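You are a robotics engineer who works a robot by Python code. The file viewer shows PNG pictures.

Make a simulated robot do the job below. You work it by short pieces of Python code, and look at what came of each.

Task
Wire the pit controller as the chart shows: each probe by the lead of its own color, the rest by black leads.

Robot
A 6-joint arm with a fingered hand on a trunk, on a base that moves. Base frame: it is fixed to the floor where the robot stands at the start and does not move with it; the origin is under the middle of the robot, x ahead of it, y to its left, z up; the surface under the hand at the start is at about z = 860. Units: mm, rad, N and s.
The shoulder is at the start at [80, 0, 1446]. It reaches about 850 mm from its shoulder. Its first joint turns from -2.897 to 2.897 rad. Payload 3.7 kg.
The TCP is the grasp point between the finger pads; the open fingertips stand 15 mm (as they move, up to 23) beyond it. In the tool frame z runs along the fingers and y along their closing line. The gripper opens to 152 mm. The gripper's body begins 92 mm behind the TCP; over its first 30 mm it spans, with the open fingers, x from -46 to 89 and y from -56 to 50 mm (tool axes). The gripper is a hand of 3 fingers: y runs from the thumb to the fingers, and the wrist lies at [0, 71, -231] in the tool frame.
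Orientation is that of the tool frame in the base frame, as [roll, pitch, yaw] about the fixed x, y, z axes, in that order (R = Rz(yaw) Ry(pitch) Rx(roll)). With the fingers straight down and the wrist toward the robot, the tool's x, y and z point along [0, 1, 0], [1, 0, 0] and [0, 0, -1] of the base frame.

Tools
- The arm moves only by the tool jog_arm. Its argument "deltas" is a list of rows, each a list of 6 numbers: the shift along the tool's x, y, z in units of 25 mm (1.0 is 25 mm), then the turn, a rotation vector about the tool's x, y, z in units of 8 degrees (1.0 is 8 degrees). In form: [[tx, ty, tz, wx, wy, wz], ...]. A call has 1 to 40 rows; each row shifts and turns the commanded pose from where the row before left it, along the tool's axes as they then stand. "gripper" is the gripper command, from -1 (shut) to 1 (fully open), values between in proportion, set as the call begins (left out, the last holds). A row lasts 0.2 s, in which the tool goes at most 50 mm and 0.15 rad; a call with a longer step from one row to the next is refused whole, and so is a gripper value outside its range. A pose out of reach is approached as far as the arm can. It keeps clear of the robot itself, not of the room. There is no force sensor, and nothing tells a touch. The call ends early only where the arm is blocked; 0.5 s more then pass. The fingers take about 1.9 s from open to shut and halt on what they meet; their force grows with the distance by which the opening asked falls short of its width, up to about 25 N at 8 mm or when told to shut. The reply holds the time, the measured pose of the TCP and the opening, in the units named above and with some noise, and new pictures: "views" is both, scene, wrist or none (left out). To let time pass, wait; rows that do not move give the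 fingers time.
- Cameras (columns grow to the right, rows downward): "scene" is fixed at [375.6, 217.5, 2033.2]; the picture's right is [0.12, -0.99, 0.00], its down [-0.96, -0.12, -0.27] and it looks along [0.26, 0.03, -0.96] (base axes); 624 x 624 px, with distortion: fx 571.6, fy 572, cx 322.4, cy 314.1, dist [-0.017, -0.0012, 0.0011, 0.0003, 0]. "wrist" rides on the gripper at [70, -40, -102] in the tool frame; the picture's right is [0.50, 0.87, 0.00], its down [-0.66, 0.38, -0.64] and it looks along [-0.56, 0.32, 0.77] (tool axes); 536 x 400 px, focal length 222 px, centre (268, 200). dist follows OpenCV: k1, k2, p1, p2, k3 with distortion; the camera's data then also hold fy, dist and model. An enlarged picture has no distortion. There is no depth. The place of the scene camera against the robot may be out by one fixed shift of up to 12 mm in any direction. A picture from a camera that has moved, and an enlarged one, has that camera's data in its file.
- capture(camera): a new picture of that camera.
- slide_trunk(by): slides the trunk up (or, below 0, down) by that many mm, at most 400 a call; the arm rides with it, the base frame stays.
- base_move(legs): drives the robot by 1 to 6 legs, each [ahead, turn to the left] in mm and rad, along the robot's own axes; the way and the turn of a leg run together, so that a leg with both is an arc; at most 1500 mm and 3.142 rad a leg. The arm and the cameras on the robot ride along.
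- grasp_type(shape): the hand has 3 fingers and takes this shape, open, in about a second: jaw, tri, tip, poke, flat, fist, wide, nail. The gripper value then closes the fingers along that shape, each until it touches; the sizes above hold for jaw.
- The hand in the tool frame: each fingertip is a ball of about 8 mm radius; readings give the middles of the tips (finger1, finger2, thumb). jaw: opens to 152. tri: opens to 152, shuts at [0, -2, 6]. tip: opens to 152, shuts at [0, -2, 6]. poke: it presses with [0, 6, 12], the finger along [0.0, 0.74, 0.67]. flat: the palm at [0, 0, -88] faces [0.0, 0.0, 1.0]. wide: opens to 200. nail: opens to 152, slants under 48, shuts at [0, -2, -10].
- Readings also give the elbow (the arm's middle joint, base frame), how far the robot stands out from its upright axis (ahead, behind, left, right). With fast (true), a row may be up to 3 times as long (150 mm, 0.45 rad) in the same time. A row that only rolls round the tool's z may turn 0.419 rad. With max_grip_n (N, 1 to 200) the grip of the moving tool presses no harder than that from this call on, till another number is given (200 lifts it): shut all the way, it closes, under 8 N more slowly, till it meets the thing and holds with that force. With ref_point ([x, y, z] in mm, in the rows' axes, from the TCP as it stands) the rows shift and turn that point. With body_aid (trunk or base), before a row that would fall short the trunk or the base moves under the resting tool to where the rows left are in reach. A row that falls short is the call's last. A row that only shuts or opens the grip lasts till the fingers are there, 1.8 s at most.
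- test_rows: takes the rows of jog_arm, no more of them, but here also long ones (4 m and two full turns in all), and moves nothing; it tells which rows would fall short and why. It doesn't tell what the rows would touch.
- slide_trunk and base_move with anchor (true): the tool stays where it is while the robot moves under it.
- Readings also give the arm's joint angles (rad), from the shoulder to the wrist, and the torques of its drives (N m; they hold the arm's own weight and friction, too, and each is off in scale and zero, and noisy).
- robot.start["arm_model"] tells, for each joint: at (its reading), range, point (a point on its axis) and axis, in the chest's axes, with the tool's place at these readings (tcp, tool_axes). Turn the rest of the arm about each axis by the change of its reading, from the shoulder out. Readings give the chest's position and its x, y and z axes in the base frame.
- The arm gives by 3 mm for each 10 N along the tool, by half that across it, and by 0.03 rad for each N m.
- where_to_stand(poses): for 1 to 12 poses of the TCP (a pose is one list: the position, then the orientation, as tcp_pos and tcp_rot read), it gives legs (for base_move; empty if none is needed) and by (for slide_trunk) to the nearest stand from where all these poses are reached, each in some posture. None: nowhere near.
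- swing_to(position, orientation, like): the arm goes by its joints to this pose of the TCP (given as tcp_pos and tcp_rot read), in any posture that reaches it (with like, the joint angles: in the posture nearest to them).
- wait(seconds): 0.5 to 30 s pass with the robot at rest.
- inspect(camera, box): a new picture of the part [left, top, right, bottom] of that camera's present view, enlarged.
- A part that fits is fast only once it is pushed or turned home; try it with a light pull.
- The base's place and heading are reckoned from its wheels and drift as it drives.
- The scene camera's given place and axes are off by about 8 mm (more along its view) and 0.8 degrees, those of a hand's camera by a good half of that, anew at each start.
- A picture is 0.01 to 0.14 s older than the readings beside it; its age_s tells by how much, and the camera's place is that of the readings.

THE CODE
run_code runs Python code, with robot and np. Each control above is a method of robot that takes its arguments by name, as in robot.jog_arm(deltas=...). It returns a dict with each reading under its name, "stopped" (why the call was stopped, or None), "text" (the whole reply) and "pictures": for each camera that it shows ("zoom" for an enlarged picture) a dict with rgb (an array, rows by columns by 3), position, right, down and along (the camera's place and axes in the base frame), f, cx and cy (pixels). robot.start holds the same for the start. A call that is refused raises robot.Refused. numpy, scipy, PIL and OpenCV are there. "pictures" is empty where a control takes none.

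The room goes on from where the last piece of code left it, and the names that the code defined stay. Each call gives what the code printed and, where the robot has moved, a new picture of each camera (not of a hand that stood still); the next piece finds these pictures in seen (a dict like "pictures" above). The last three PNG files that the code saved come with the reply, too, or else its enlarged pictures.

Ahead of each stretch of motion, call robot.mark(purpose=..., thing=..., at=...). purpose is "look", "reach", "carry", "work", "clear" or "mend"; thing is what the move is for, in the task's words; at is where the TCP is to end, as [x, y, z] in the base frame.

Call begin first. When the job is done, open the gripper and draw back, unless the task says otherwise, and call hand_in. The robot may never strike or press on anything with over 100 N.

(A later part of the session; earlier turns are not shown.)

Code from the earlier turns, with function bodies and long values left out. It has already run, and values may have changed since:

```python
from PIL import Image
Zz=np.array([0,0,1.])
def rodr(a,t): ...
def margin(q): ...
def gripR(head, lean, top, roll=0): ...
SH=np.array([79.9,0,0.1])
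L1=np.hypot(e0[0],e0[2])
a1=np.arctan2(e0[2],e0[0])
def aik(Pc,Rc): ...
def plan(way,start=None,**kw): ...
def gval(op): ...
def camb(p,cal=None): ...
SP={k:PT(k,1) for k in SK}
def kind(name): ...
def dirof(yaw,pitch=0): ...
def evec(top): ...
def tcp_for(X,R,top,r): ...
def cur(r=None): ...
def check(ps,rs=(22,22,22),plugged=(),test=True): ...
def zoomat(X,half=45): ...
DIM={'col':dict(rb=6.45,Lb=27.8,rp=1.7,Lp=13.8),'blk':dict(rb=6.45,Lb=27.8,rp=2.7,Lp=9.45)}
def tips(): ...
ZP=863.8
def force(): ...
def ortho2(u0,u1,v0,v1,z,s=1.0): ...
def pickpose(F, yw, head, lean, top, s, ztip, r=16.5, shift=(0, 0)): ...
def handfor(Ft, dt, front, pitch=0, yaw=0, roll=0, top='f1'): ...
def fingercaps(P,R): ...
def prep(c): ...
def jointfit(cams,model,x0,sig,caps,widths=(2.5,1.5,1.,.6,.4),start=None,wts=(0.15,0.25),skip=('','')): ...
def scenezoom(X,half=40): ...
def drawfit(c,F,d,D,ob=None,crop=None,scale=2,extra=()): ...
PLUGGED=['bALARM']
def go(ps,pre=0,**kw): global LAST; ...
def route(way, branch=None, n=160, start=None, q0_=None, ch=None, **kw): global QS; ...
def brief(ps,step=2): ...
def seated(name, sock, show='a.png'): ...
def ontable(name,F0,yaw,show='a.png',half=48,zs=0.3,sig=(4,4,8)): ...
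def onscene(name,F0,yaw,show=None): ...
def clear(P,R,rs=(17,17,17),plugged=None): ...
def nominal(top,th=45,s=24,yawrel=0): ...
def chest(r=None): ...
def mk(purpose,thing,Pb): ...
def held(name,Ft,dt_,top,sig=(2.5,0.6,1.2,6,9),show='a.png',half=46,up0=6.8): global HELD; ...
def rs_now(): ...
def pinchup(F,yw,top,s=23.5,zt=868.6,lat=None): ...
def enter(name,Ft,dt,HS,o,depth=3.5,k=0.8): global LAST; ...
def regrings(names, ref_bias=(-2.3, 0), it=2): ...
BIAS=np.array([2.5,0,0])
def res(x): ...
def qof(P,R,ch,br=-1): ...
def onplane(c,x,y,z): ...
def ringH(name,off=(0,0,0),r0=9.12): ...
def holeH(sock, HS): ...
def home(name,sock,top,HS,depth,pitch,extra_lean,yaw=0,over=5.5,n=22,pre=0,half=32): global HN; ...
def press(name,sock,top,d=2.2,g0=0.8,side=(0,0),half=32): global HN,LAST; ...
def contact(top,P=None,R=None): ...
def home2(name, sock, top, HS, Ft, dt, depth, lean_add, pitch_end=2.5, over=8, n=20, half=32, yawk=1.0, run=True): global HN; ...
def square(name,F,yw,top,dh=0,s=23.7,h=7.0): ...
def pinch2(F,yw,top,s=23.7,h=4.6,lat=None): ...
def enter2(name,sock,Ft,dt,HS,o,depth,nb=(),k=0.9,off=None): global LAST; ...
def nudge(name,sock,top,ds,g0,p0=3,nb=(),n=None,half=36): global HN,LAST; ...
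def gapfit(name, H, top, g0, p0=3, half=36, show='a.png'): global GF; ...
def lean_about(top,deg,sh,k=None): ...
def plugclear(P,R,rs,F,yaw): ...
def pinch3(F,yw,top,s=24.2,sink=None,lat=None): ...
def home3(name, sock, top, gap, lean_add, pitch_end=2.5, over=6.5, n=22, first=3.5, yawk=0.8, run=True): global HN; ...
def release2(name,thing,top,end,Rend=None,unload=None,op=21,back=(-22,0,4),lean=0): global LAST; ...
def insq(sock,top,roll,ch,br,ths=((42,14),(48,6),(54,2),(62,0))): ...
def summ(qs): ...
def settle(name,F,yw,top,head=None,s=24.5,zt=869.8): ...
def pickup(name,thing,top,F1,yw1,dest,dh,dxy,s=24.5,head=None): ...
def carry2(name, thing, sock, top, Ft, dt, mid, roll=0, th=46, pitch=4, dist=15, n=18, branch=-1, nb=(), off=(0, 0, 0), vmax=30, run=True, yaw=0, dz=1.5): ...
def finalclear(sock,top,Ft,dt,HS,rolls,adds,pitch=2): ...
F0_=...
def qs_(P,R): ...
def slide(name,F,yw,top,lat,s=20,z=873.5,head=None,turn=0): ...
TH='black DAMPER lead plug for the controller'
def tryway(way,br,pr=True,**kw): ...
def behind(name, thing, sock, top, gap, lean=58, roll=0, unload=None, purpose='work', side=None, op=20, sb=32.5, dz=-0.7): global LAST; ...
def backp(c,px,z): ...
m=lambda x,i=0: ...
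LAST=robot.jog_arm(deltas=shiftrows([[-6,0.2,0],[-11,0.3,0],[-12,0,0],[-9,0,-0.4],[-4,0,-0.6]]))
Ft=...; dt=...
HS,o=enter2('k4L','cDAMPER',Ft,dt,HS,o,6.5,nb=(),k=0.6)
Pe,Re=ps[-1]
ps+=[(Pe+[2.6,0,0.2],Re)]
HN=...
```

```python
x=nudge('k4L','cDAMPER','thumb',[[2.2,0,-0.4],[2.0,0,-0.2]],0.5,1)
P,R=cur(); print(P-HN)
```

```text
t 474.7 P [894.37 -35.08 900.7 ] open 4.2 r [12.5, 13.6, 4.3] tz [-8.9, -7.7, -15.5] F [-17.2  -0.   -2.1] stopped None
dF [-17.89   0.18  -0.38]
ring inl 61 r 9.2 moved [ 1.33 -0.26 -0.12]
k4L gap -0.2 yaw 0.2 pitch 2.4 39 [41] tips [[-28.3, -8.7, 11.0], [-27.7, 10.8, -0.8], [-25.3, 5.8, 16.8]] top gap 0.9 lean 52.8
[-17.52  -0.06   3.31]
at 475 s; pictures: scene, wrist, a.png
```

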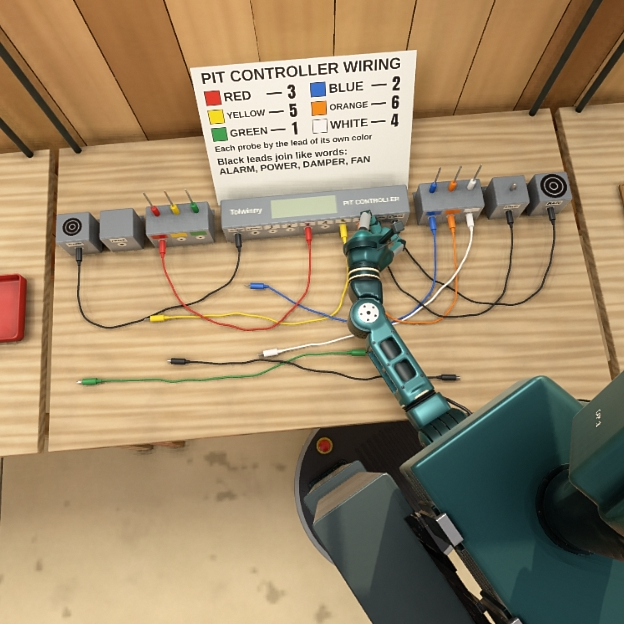

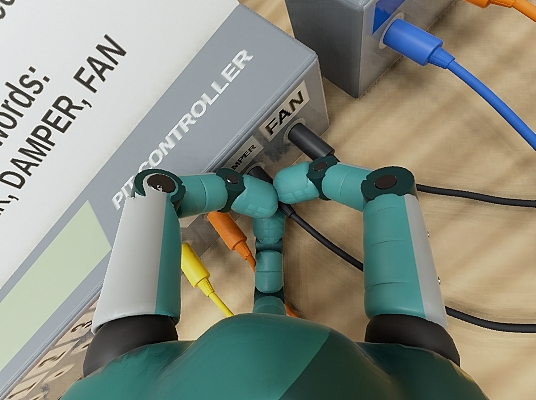

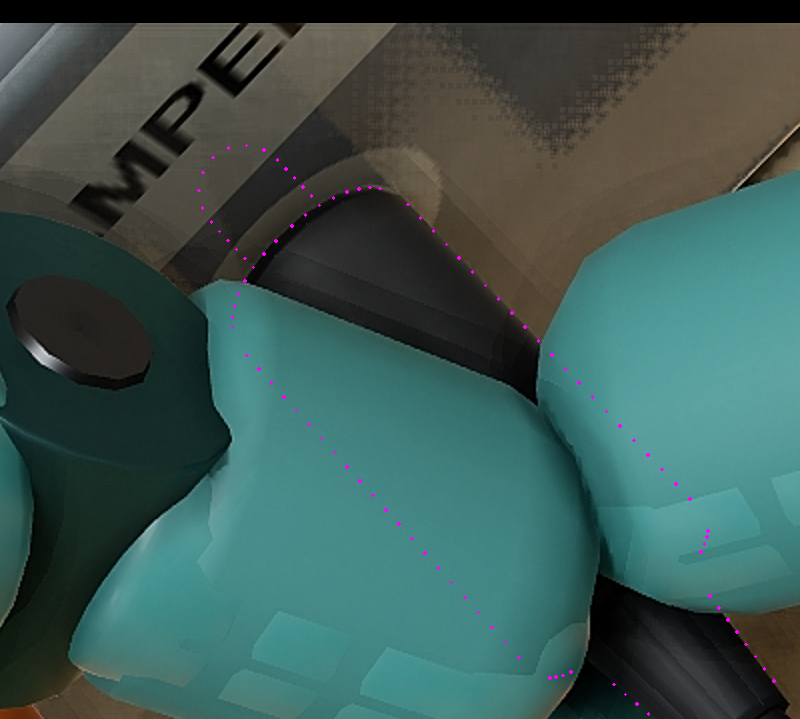

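```python
release2('k4L',TH,'thumb',[-62,0,42],gripR(0,50,'thumb',-12),back=(-25,-0.5,3),op=21,unload=6.3)
PLUGGED.append('cDAMPER'); seated('k4L','cDAMPER'); print(PLUGGED)
```

```text
unload 6.3 dF [-0.61  0.04 -2.61]
[(894, -35, 902, 53), (885, -35, 902, 53), (871, -36, 904, 53), (853, -36, 911, 52), (839, -36, 924, 52), (833, -35, 936, 51), (832, -35, 944, 51)]
rows 6 clear {'table': (14.9, 'f23'), 'box': (-10.1, 'thumb3'), 'probe': (106.8, 'f13'), 'chart': (80.0, 'thumb3'), 'plugs': (2.2, 'f22')} margin [1.28 0.97 0.64 0.96 0.38 1.98] max dq 0.11 nan 0 elbow min z 1025 qend [-1.52 -0.19  1.93  1.91  0.48  0.99]
every row is in reach
t 477.0 P [833.9  -33.69 945.42] open 21.8 r [19.6, 20.5, 18.8] tz [-10.2, -10.5, -9.6] F [ 2.3  0.5 -0.9] stopped None
  err [2.14 1.53 1.65] mrad [ 0.83 -8.04 -1.17] q [-1.51 -0.18  1.92  1.87  0.48  1.02]
['bALARM', 'bred', 'cALARM', 'c3', 'bblue', 'bFAN', 'cFAN', 'c5', 'bor', 'bwh', 'bDAMPER', 'c6', 'cDAMPER']
at 477 s; pictures: scene, wrist, a.png
```

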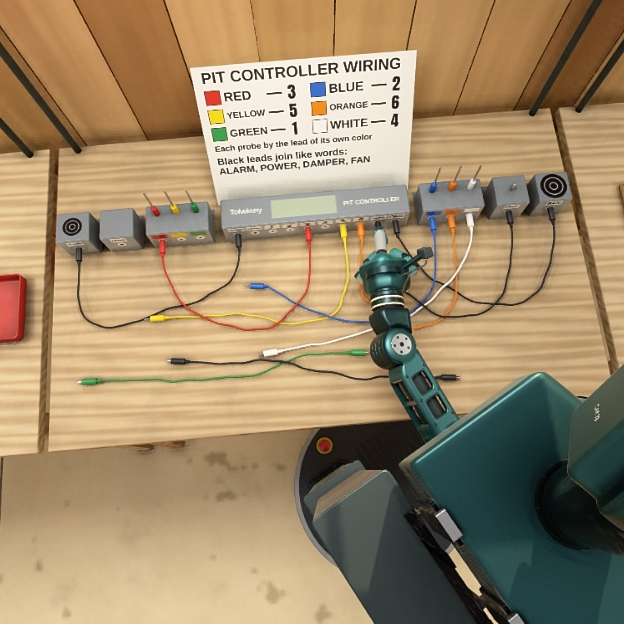

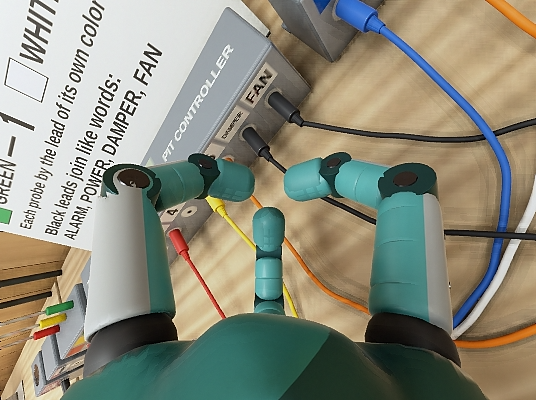

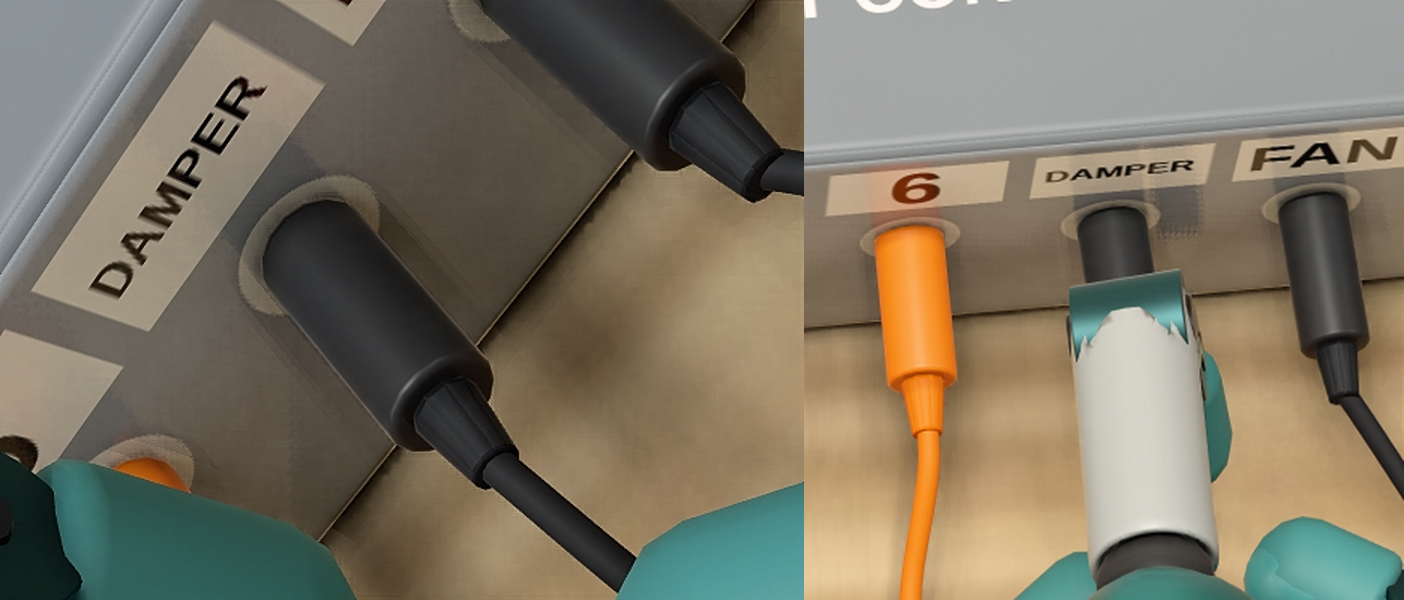

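```python
print({k:np.round(v,1).tolist() for k,v in SP.items()})
ims=[]
for s in ['bblue','bor','bwh','bDAMPER','bFAN','cFAN','cALARM','bALARM']:
    cs=scenezoom(SP[s]-[14,0,0],17); ims.append(Image.fromarray(cs['rgb']).resize((400,400),Image.BICUBIC))
W=Image.new('RGB',(1600,800))
for i,im in enumerate(ims): W.paste(im,(400*(i%4),400*(i//4)))
W.save('a.png')
```

```text
{'bALARM': [912.2, 594.7, 897.1], 'bPOWER': [912.3, 504.3, 897.1], 'bred': [912.4, 419.1, 897.1], 'byel': [912.5, 379.0, 897.1], 'bgr': [912.5, 338.9, 897.1], 'cALARM': [912.6, 260.4, 897.1], 'cPOWER': [912.7, 223.3, 897.1], 'c1': [912.7, 186.2, 897.1], 'c2': [912.8, 149.1, 897.1], 'c3': [912.8, 112.0, 897.1], 'c4': [912.9, 74.9, 897.1], 'c5': [912.9, 37.8, 897.1], 'c6': [913.0, 0.7, 897.1], 'cDAMPER': [913.0, -36.4, 897.1], 'cFAN': [913.1, -73.5, 897.1], 'bblue': [913.2, -152.2, 897.1], 'bor': [913.3, -192.3, 897.1], 'bwh': [913.3, -232.3, 897.1], 'bDAMPER': [913.4, -317.5, 897.1], 'bFAN': [913.5, -407.6, 897.1]}
at 477 s; pictures: a.png
```

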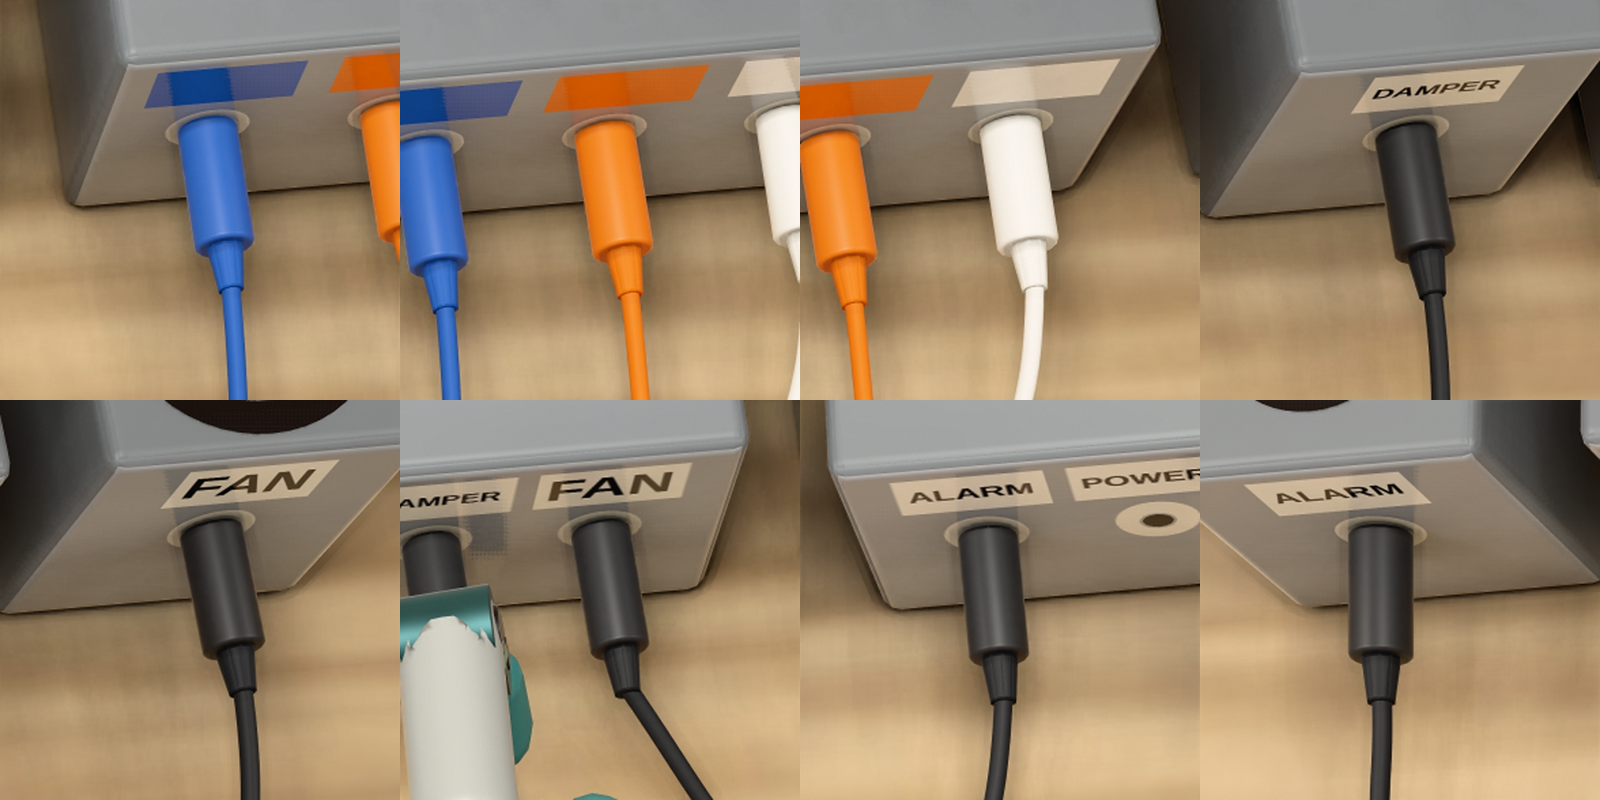

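```python
im=ortho2(490,930,-220,680,ZP,1.75); im.save('a.png')
LP={}
for n,(u,v,y) in dict(blueL=(808,245,83),yelL=(756,455,89),whL=(660,226,96),k3L=(660,414,82),k3R=(577,-161,-95),grL=(634,593,88),grR=(642.5,17,-95)).items():
    LP[n]=onscene(n,(u,v),y)
C0,Rc=chest(); print(C0,C0+Rc@SH,np.degrees(np.arctan2(Rc[1,0],Rc[0,0]))); print(LAST['text'])
```

```text
blueL scene [807.26 243.19  82.43] [476] [301] edge [807.3  243.03  82.22] 67 67
yelL scene [754.04 454.56  89.18] [486] [472] edge [753.83 454.5   89.38] 67 65
whL scene [658.67 224.45  94.44] [494] [362] edge [658.61 224.31  94.42] 67 62
k3L scene [660.15 413.12  82.81] [301] [89] edge [660.72 413.04  82.49] 67 57
k3R scene [ 574.74 -159.17  -96.61] [333] [179] edge [ 575.27 -159.01  -95.88] 66 60
grL scene [633.5  593.57  88.81] [496] [290] edge [633.91 593.42  88.15] 67 65
grR scene [643.57  16.86 -93.64] [490] [214] edge [642.52  16.97 -95.38] 64 63
[ 359.42  -49.23 1367.7 ] [ 398.3  -119.04 1367.8 ] -60.88631559671797
clock: 477.0
tcp_pos: [819.3, 173.5, 943.7]
tcp_rot: [-2.258, -0.21, -1.322]
opening: 21.8
shape: nail
fingertips: [[17.2, 9.3, -10.2], [-17.9, 9.9, -10.5], [-0.7, -18.8, -9.6]]
joint angles: [-1.515, -0.183, 0.0, 1.916, 1.871, 0.478, 1.021]
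joint torques: [-0.13, 3.66, -0.19, 5.97, -0.35, -0.57, -0.24]
elbow: [399.5, -35.6, 1025.5]
joints allow a turn about the tool's z of: [0.524, -0.175]
trunk travel left (down, up): [-729.0, 111.0]
robot x, y, heading: [367.3, 40.3, -0.81]
stands out: [268.0, 268.0, 451.0, 304.0]
chest position: [364.6, 40.6, 1367.7]
chest axes: [[0.6913, -0.7226, 0.0], [0.7226, 0.6913, -0.0003], [0.0002, 0.0002, 1.0]]
at 477 s; pictures: a.png
```

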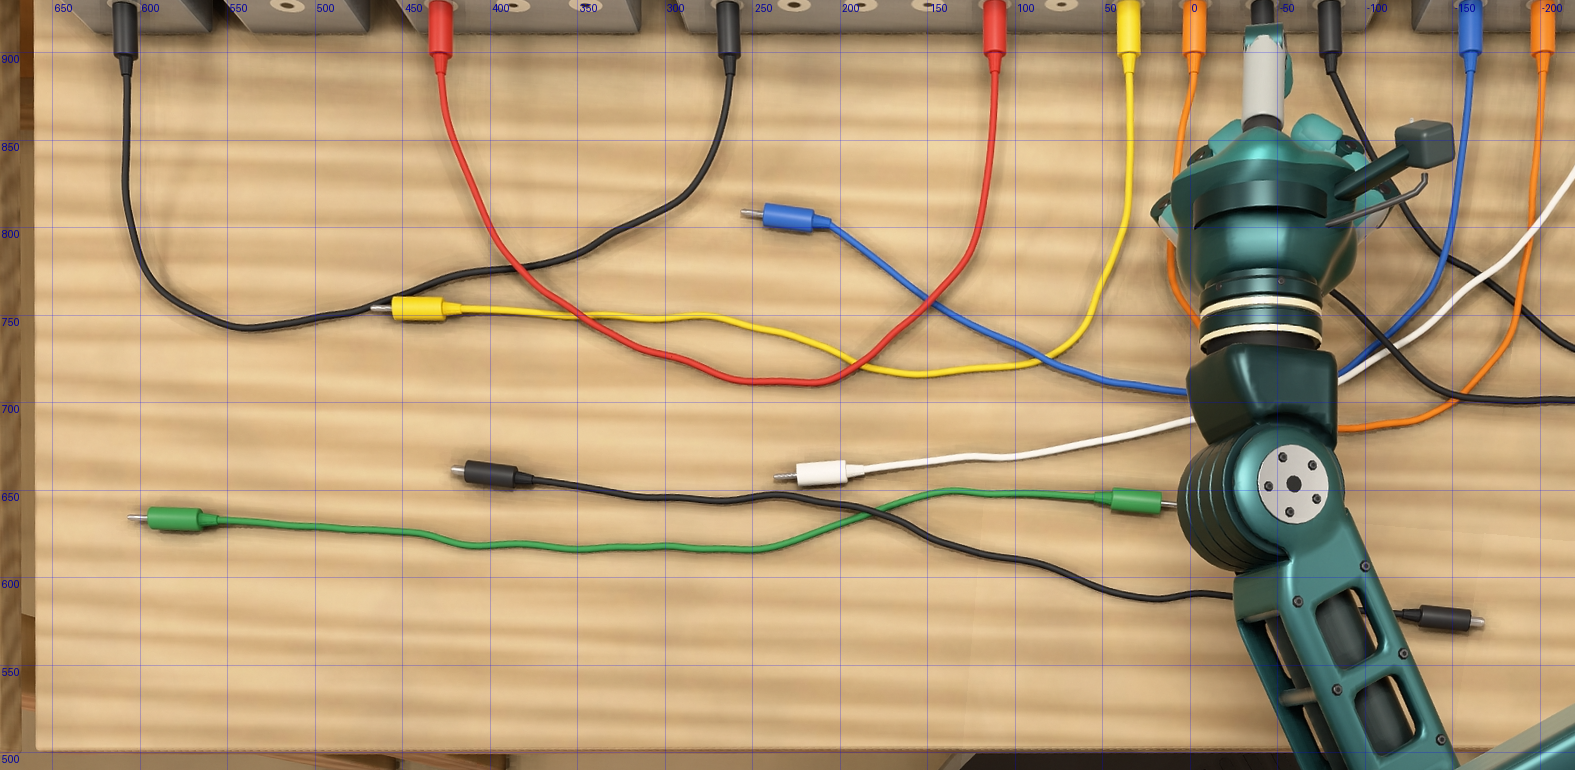

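```python
JOBS=[('blueL','c2','thumb'),('whL','c4','thumb'),('yelL','byel','thumb'),('grL','bgr','thumb'),('k3L','bPOWER','thumb'),('grR','c1','f1'),('k3R','cPOWER','f1')]
def mq(q,sho):
    zel=sho[2]+L1*np.sin(q[1]+a1)
    return min(margin(q)[[3,4,5]].min(),q[1]+0.45,(q[2]-0.3)*0.7,2.56-q[2],abs(q[4])-0.1,(zel-950)/100)
def evaljob(nm,sk,top,sho,Rc_,rolls=(-26,26)):
    Cc=np.array(sho,float)-Rc_@SH; ik=lambda P,R:aik(Rc_.T@(P-Cc),Rc_.T@R)
    Fk,yk=LP[nm]; s=ik(*pickpose(Fk-BIAS,yk,yk,30,top,28,869.5))
    if not s: return -1,(-1,0,0)
    qp=max(s,key=lambda q:mq(q,sho)); mp=mq(qp,sho); best=(-1,0,0)
    for roll in rolls:
        for br in (-1,1):
            ms=[]; ql=qp
            for th,gap in ((42,24),(40,9),(46,2),(52,0)):
                Pa,Ra=handfor(*nominal(top,th-2,29),SP[sk]-BIAS-[gap,0,0],2,roll=roll,top=top); s=[q for q in ik(Pa,Ra) if np.sign(q[4])==br and abs(q[3]-ql[3])+abs(q[5]-ql[5])<(3.3 if ql is qp else 1.6)]
                if not s: ms.append(-1); break
                ql=s[0]; ms.append(mq(ql,sho))
            best=max(best,(round(float(min(ms)),2),roll,br))
    return round(float(mp),2),best
import time; t0=time.time()
print('      ',[j[1] for j in JOBS])
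for su,sz in ((385,1368),):
    for sv in (-119,-60,0,60,120,160,200,240,280,320,360):
        out=[evaljob(*j,(su,sv,sz),Rc,(-26,0,26) if j[1]=='bPOWER' else (-26,26)) for j in JOBS]
        print(su,sv,sz,' | '.join('%5.2f %5.2f %3d %2d'%(a,*b) for a,b in out))
print(time.time()-t0)
```

```text
['c2', 'c4', 'byel', 'bgr', 'bPOWER', 'c1', 'cPOWER']
385 -119 1368  0.59  0.27  26  1 |  0.52  0.30  26  1 | -1.00 -1.00   0  0 | -1.00 -1.00   0  0 |  0.50 -1.00  26  1 |  0.03 -0.09  26  1 |  0.02  0.61  26 -1
385 -60 1368  0.67  0.33  26  1 |  0.45  0.26 -26  1 |  0.27 -1.00  26  1 | -1.00 -1.00   0  0 |  0.62 -1.00  26  1 | -0.09 -0.22  26  1 | -0.02  0.70  26 -1
385 0 1368  0.67  0.23 -26  1 |  0.42  0.31 -26  1 |  0.51  0.04  26  1 |  0.41  0.12  26  1 |  0.55 -1.00  26  1 | -0.03  0.48 -26 -1 |  0.01  0.64  26 -1
385 60 1368  0.53  0.35 -26  1 |  0.22  0.12 -26  1 |  0.65  0.16  26  1 |  0.58  0.25  26  1 |  0.44 -1.00  26  1 |  0.18  0.43 -26 -1 |  0.11  0.61  26 -1
385 120 1368  0.39  0.16 -26  1 |  0.04  0.21  26 -1 |  0.73  0.30  26  1 |  0.66  0.35  26  1 |  0.36  0.02  26  1 |  0.19  0.43  26 -1 |  0.24  0.51  26 -1
385 160 1368  0.30  0.11  26 -1 | -0.08  0.34  26 -1 |  0.67  0.35  26  1 |  0.57  0.27  26  1 |  0.32  0.11  26  1 |  0.20  0.37 -26 -1 |  0.34  0.42  26 -1
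385 200 1368  0.22  0.23  26 -1 | -0.18  0.45  26 -1 |  0.57  0.27  26  1 |  0.49  0.25 -26  1 |  0.30  0.19  26  1 |  0.23  0.35 -26 -1 |  0.43  0.37 -26 -1
385 240 1368  0.16  0.35  26 -1 | -0.26  0.55  26 -1 |  0.47  0.25 -26  1 |  0.42  0.34 -26  1 |  0.30  0.28  26  1 |  0.28  0.34 -26 -1 |  0.52  0.35 -26 -1
385 280 1368  0.10  0.46  26 -1 | -0.33  0.61  26 -1 |  0.37  0.34 -26  1 |  0.36  0.26 -26  1 |  0.29  0.36  26  1 |  0.35  0.33 -26 -1 |  0.53  0.34 -26 -1
385 320 1368  0.07  0.56  26 -1 | -0.38  0.50  26 -1 |  0.27  0.26 -26  1 |  0.32  0.13 -26  1 |  0.16  0.33   0  1 |  0.42  0.32 -26 -1 |  0.56  0.32 -26 -1
385 360 1368  0.09  0.60  26 -1 | -0.40  0.48 -26 -1 |  0.17  0.13 -26  1 |  0.29  0.14  26 -1 |  0.03  0.38   0  1 |  0.51  0.32 -26 -1 |  0.61  0.32 -26 -1
0.28830862045288086
at 477 s; pictures: none, as the robot has not moved
```

```python
im=ortho2(600,780,100,300,859.4,5); im.save('a.png')
for roll in (-26,26): print(roll,evaljob('whL','c4','thumb',C0+Rc@SH,Rc,(roll,)),evaljob('blueL','c2','thumb',C0+Rc@SH,Rc,(roll,)))
```

```text
-26 (0.49, (0.11, -26, 1)) (0.64, (-0.0, -26, 1))
26 (0.49, (0.32, 26, 1)) (0.64, (0.25, 26, 1))
at 477 s; pictures: a.png
```

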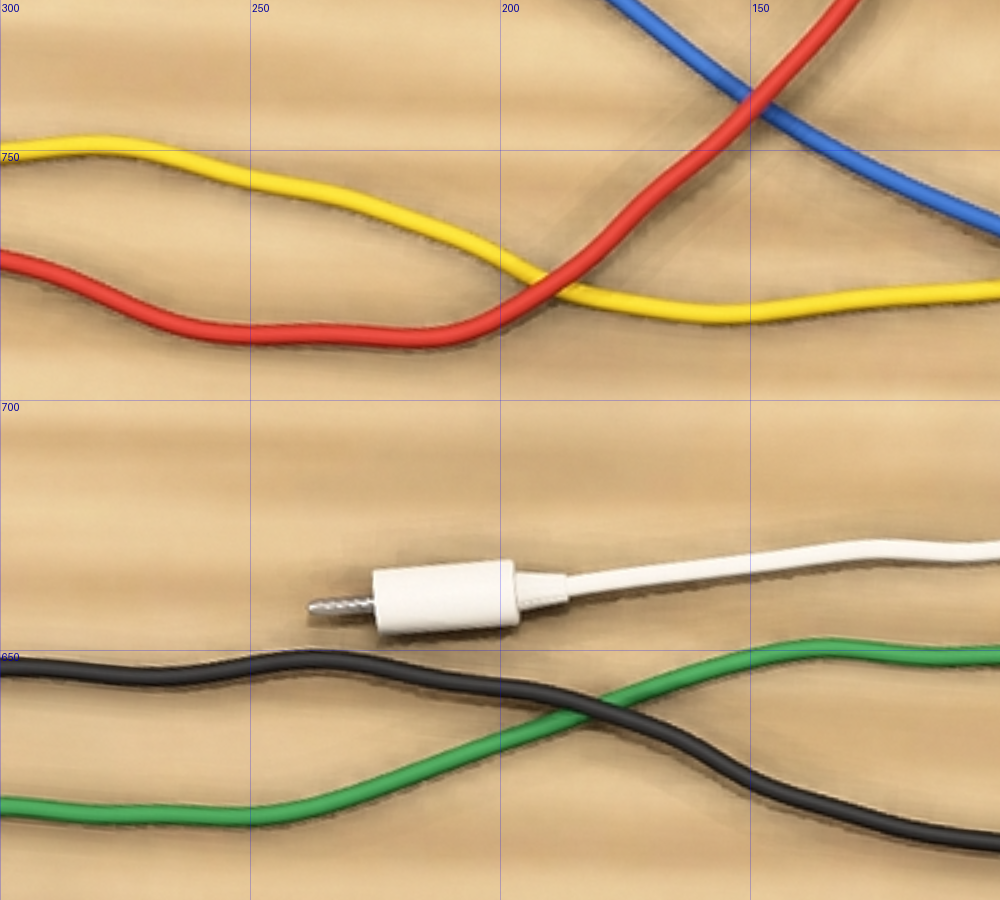

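```python
TH='white lead plug for socket 4'; Fk,yk=LP['whL']
def tilted(F,yw,s,z,lean,roll,top='thumb',lat=0):
    d=dirof(yw); X=F-s*d+lat*np.cross(Zz,d); X[2]=z; R=gripR(yw,lean,top,roll); return tcp_for(X,R,top,21.5),R
Ph,Rh=tilted(Fk-BIAS,yk,24,873,24,5.5); print(clear(Ph,Rh,(21.5,)*3))
way=[(np.array([770,50,965.]),None),(Ph+[10,-16,46],Rh),(Ph+[-1,0,20],Rh)]
ps=route(way,branch={1:-1,2:-1},vmax=42,v0=8,v1=5,acc=9); brief(ps,3)
if check(ps,(21,21,21)):
    mk('reach',TH,Ph+[26,0,-3]); go(ps,gripper=gval(26)); F,yw=ontable('whL',Fk-BIAS,yk); print(F,yw)
```

```text
{'table': (2.0, 'f13'), 'box': (152.0, 'cam'), 'probe': (219.9, 'cam'), 'chart': (236.8, 'cam'), 'plugs': (138.0, 'cam')}
[(834, -34, 945, 52), (823, -20, 951, 55), (796, 16, 962, 57), (765, 57, 965, 51), (732, 103, 958, 40), (691, 163, 936, 28), (658, 210, 896, 24)]
rows 19 clear {'table': (22.2, 'f13'), 'box': (66.5, 'thumb1'), 'probe': (149.9, 'thumb3'), 'chart': (140.8, 'thumb3'), 'plugs': (58.5, 'f21')} margin [1.25 0.84 0.51 0.98 0.47 0.83] max dq 0.2 nan 0 elbow min z 1025 qend [-1.61  0.12  1.72  1.   -1.33  2.12]
every row is in reach
t 481.3 P [656.05 211.74 887.04] open 25.6 r [21.0, 20.7, 21.1] tz [-9.4, -9.7, -9.7] F [ 0.8  2.  -1.2] stopped None
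  err [ 0.59 -2.37 -1.4 ] mrad [-0.94 -1.11 -0.85] q [-1.61  0.11  1.72  1.01 -1.32  2.11]
whL sil [653.77 224.59 100.7  863.28] [246] [115] edge [655.47 224.96  95.1  863.15] 45 45
[655.47 224.96 863.15] 95.0982649847888
at 481 s; pictures: scene, wrist, a.png
```

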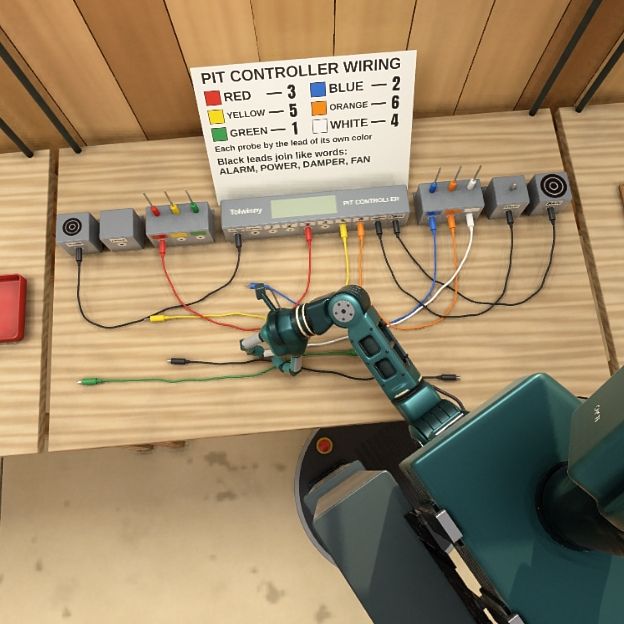

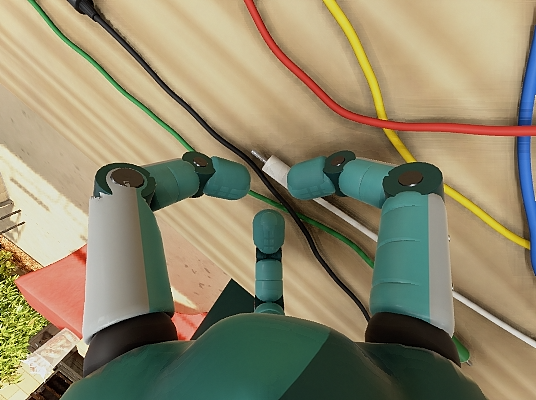

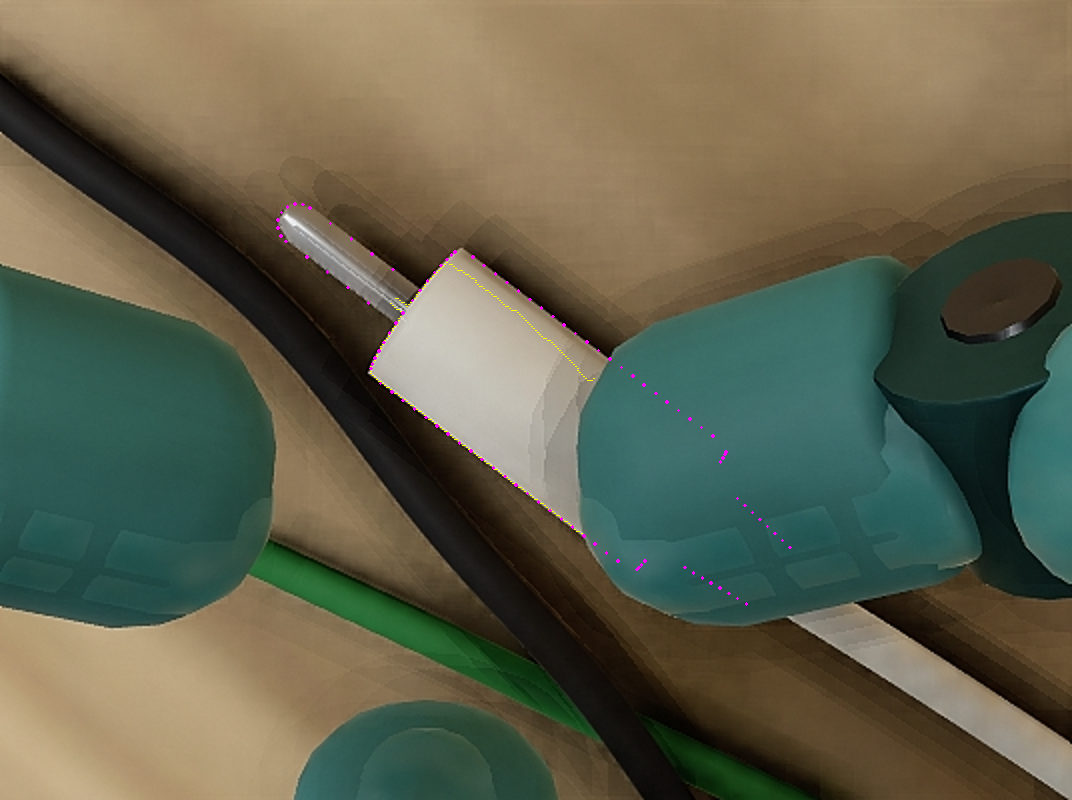

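```python
w=[tilted(F,yw,24,z,24,5.5,lat=la) for z,la in ((880,-2),(873.6,-4),(873.3,-14),(873.3,-30))]
ps=plan(w,vmax=8,wmax=0.08,v0=5,v1=3,acc=4); brief(ps,1)
if check(ps,(21,)*3):
    go(ps); F1,yw1=ontable('whL',F-24*np.cross(Zz,dirof(yw)),yw,sig=(5,5,10),show='b.png')
    T=tips(); d=dirof(yw1); print('tips',[np.round([(t-F1)@d,(t-F1)@np.cross(Zz,d),t[2]],1).tolist() for t in T])
    im=ortho2(600,780,100,300,859.4,5); im.save('a.png')
```

```text
[(656, 212, 887, 24), (657, 214, 882, 25), (658, 215, 875, 25), (661, 215, 869, 25), (668, 216, 869, 25), (675, 216, 869, 25), (682, 217, 869, 25), (686, 217, 869, 25)]
rows 7 clear {'table': (2.5, 'f13'), 'box': (123.9, 'cam'), 'probe': (192.6, 'cam'), 'chart': (207.5, 'cam'), 'plugs': (114.1, 'cam')} margin [1.25 1.27 0.84 1.82 0.68 0.89] max dq 0.03 nan 0 elbow min z 1033 qend [-1.58  0.2   1.54  1.04 -1.31  2.  ]
every row is in reach
t 483.0 P [683.89 218.52 868.58] open 25.7 r [21.0, 20.7, 21.1] tz [-9.4, -9.7, -9.7] F [-0.2 -2.6  1.3] stopped None
  err [-1.92  1.09 -0.16] mrad [ 0.82  0.66 -5.77] q [-1.58  0.2   1.54  1.04 -1.31  2.01]
whL sil [671.59 233.34 109.97 863.43] [477] [98] edge [672.32 233.25 107.98 863.37] 32 19
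tips [[-34.9, -21.3, 871.1], [-26.7, 13.5, 874.9], [-2.9, -11.1, 886.0]]
at 483 s; pictures: scene, wrist, b.png, a.png
```

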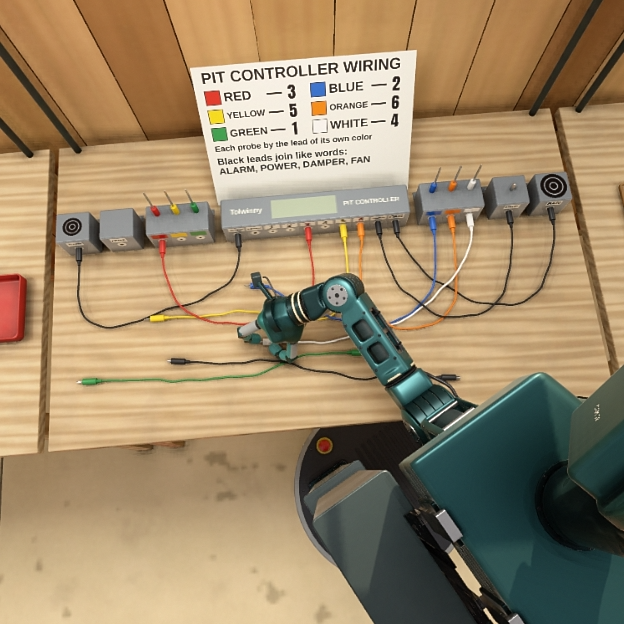

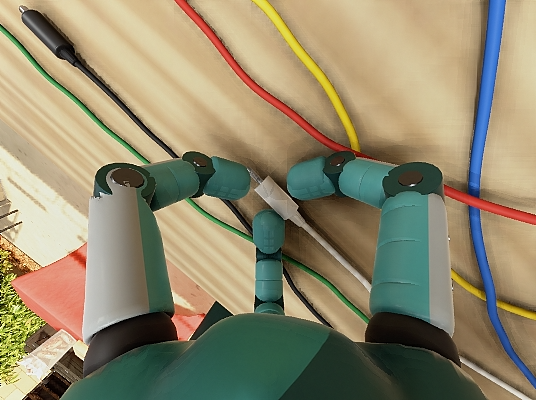

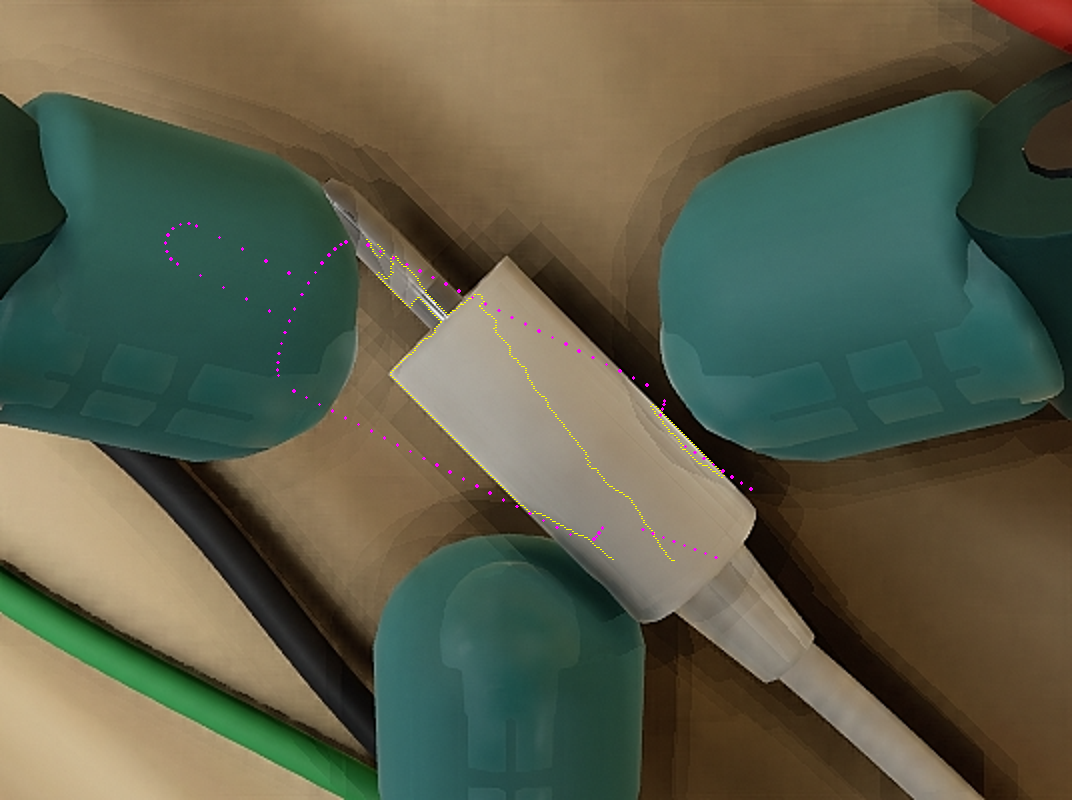

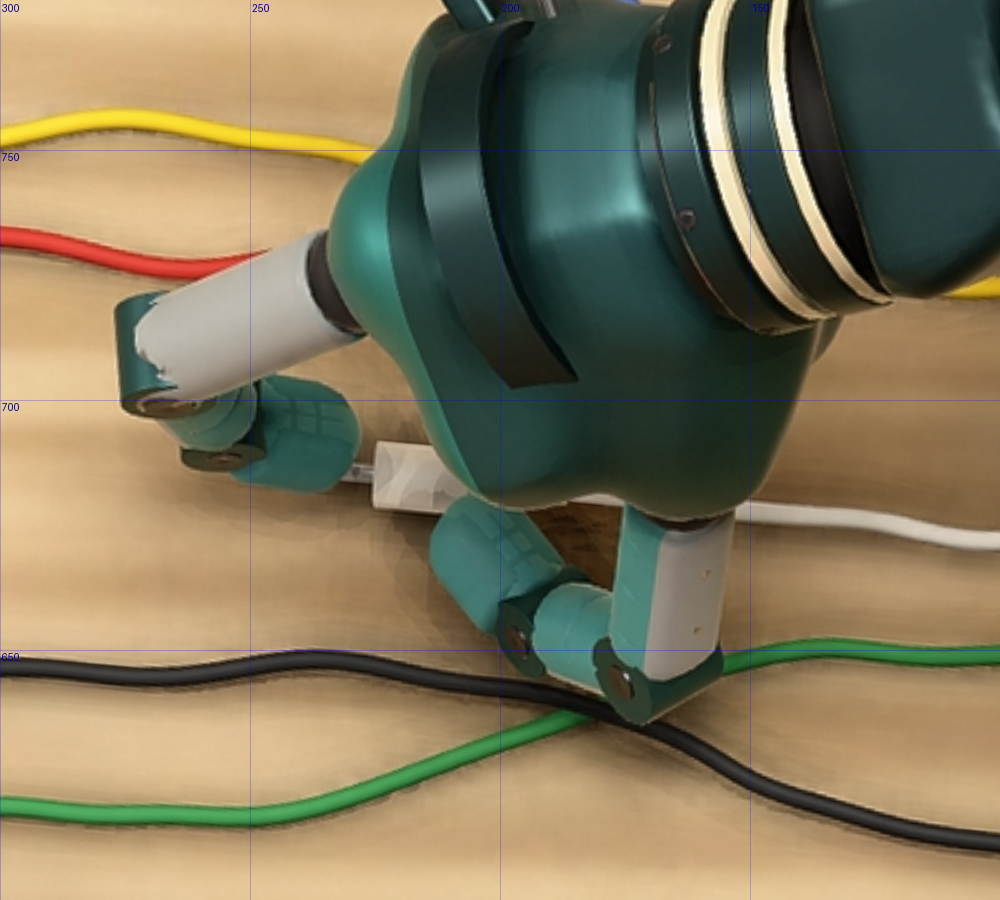

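```python
def ontable2(name,F0,yaw,show='b.png',sig=(2.5,2.5,4),half=48):
    # edges only, from several starts
    P,R=cur(); caps=fingercaps(P,R); c=prep(camb(zoomat(np.array([F0[0],F0[1],ZP])-12*dirof(yaw),half))); m=lambda x,i=0:(np.array([x[0],x[1],x[3]]),dirof(x[2]),DIM[kind(name)])
    x0=np.array([F0[0],F0[1],yaw,ZP]); sg=np.array([*sig,0.3]); rng=np.random.default_rng(0); best=None
    for k in range(24):
        x,i2=jointfit([c],m,x0,sg,[caps[0],caps[2]],widths=(1.5,1.,.6,.4),start=x0+(k>0)*rng.normal(size=4)*sg*[.7,.7,.7,0])
        if best is None or i2['score']>best[1]['score']: best=(x,i2)
    x,i2=best; print(name,'edge',x,i2['inl'],i2['n'])
    if show: drawfit(c,*m(x)).save(show)
    F1,yw1=np.array([x[0],x[1],x[3]]),x[2]; d=dirof(yw1); print('tips',[np.round([(t-F1)@d,(t-F1)@np.cross(Zz,d),t[2]],1).tolist() for t in tips()]); return F1,yw1
F1,yw1=ontable2('whL',np.array([680.5,225.5,ZP]),87)
```

```text
whL edge [680.63 225.23  85.17 863.46] [93, 0] [93]
tips [[-16.7, -24.2, 871.1], [-22.6, 11.1, 874.9], [8.9, -2.4, 886.0]]
at 483 s; pictures: b.png
```

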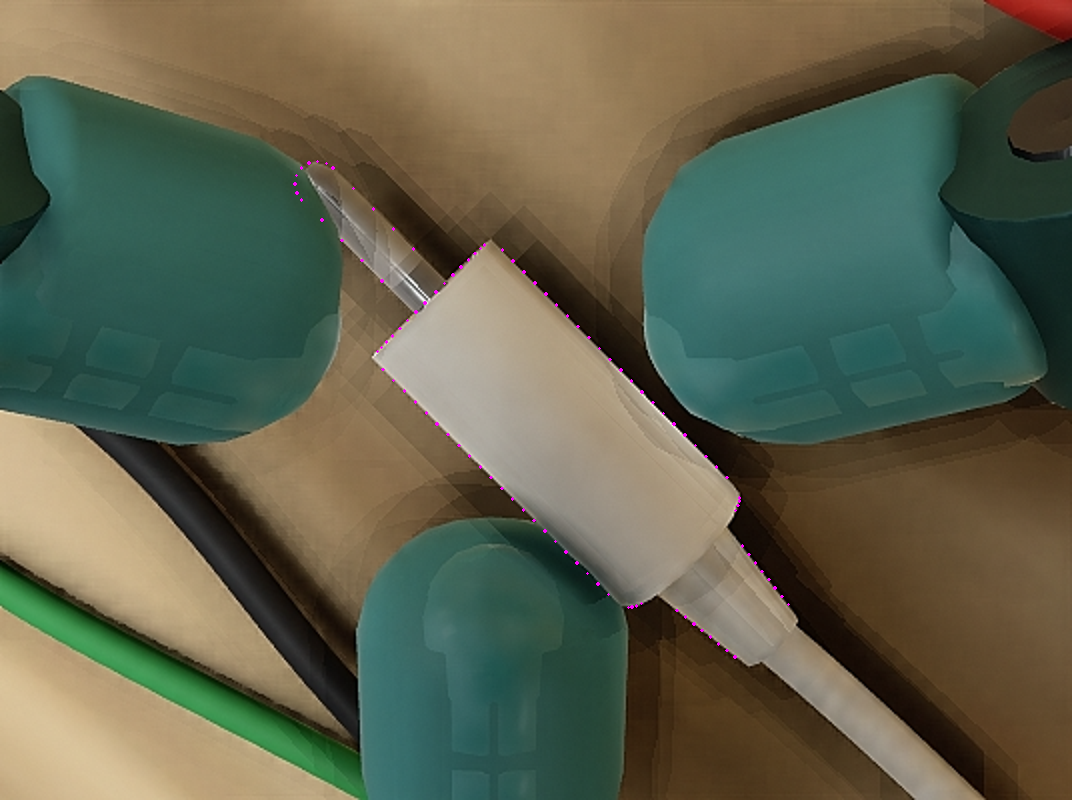

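```python
def settle2(name,F,yw,top,head=None,s=28,zt=869.8,lat=0):
    Ph,Rh=pickpose(F,yw,yw if head is None else head,30,top,s,zt,shift=(lat*np.cross(Zz,dirof(yw)))[:2]); P,R=cur()
    ps=plan([(Ph+[0,0,min(4,max(1.5,P[2]-Ph[2]-1))],Rh),(Ph,Rh)],vmax=6,wmax=0.08,v0=4,v1=3,acc=4)
    if not check(ps,(21,)*3): return None
    go(ps); return ontable2(name,F,yw)
F1,yw1=settle2('whL',F1,yw1,'thumb',head=86,zt=870.3,lat=-3)
```

```text
rows 4 clear {'table': (1.9, 'f13'), 'box': (125.6, 'cam'), 'probe': (193.9, 'cam'), 'chart': (209.3, 'cam'), 'plugs': (115.1, 'cam')} margin [1.28 1.19 0.88 1.78 0.7  0.99] max dq 0.07 nan 0 elbow min z 1028 qend [-1.57  0.04  1.68  1.09 -1.09  1.94]
every row is in reach
t 484.2 P [682.18 209.29 868.59] open 25.7 r [21.0, 20.7, 21.1] tz [-9.4, -10.3, -9.7] F [1.4 1.  1.2] stopped None
  err [0.08 0.24 1.29] mrad [-5.51  3.    2.48] q [-1.57  0.04  1.68  1.08 -1.1   1.95]
whL edge [680.49 226.13  84.94 863.87] [75, 0] [79]
tips [[-30.1, -21.6, 871.5], [-31.1, 14.4, 872.4], [-3.1, -2.4, 887.5]]
at 484 s; pictures: scene, wrist, b.png
```

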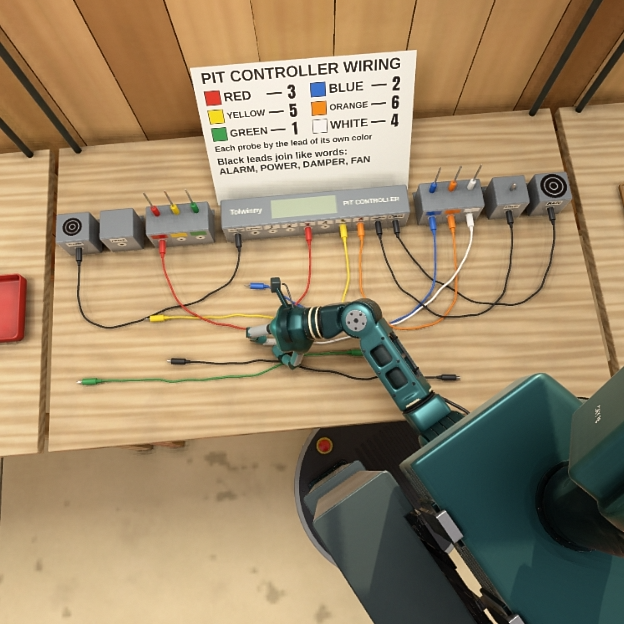

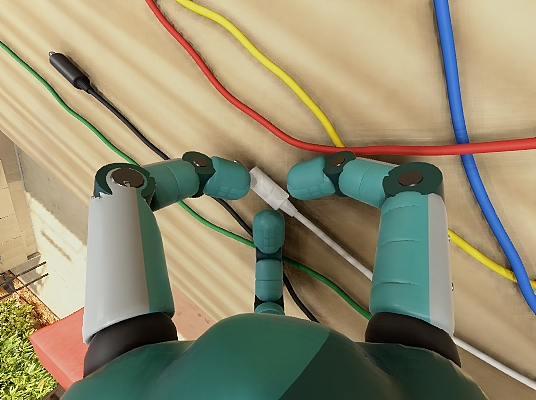

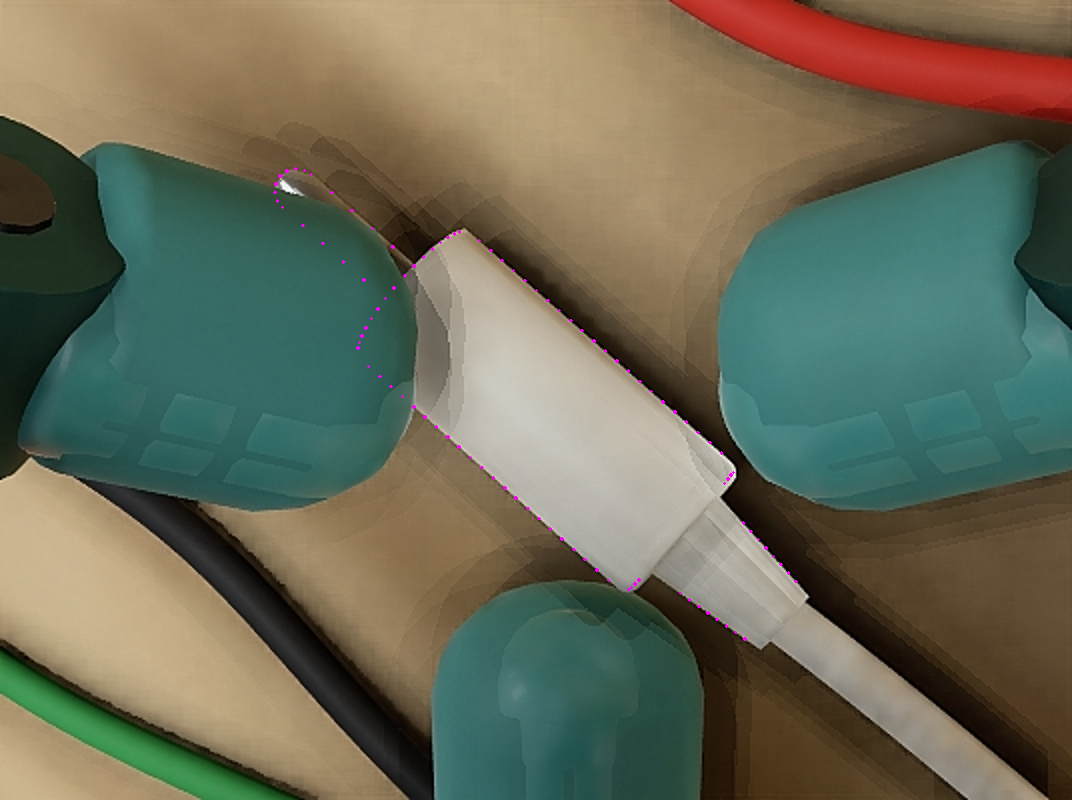

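```python
def pickup2(name,thing,top,F1,yw1,dest,dh,dxy,s=28,lat=None):
    rt=pinch3(F1,yw1,top,s=s,lat=lat)
    if rt<8.8: print('held too high'); return None
    P,R=cur(); side=[r for r,nm in zip(rs_now(),('f1','f2','thumb')) if nm!=top]
    if np.mean(side)<12.3: print('nothing held?',side); return None
    mk('carry',thing,dest); M=rodr(Zz,np.radians(dh)); ax=R@np.cross([0,0,1.],evec(top))
    ps=plan([(P+np.r_[0.12*np.array(dxy),13],R),(P+np.r_[dxy,33],M@rodr(ax,0.03)@R)],vmax=14,v0=5,v1=6,acc=4)
    if check(ps,rs_now()): go(ps)
    return held(name,*nominal(top,35,s-0.5,0),top,up0=8)
r=pickup2('whL',TH,'thumb',F1,yw1,SP['c4']-[40,0,0],-5,(0,-10),lat=2.6)
if r is not None: Ft,dt=r
```

```text
shift [-2.59  0.21  0.  ] sink 4.9
t 485.6 P [680.25 211.66 867.96] open 10.4 r [15.7, 16.2, 10.9] tz [-9.9, -9.8, -10.1] F [-0.8  3.8  8.6] stopped None
tip z [872.66 872.08 882.17] top r 10.9
rows 4 clear {'table': (3.6, 'f23'), 'box': (143.1, 'cam'), 'probe': (225.6, 'cam'), 'chart': (225.8, 'cam'), 'plugs': (139.4, 'f17')} margin [1.29 1.13 0.72 1.77 0.88 0.93] max dq 0.06 nan 0 elbow min z 1027 qend [-1.56 -0.02  1.84  1.04 -1.07  2.07]
every row is in reach
t 487.0 P [678.25 198.75 896.79] open 9.4 r [15.1, 14.7, 8.3] tz [-10.5, -10.3, -12.1] F [-0.2 -1.7  0.7] stopped None
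  err [-2.   -2.91 -4.17] mrad [-6.82  2.86 -1.68] q [-1.57 -0.02  1.84  1.03 -1.06  2.07]
whL coarse [-0.25  0.02 -0.33 -0.87  2.75] 68 edge [-0.47 -0.28  0.04 -0.67  2.75] inl 54 [56] | s 27.0 yaw 80.5 pitch -0.7 th_rel 32.3 yaw_rel -0.7
at 487 s; pictures: scene, wrist, a.png
```

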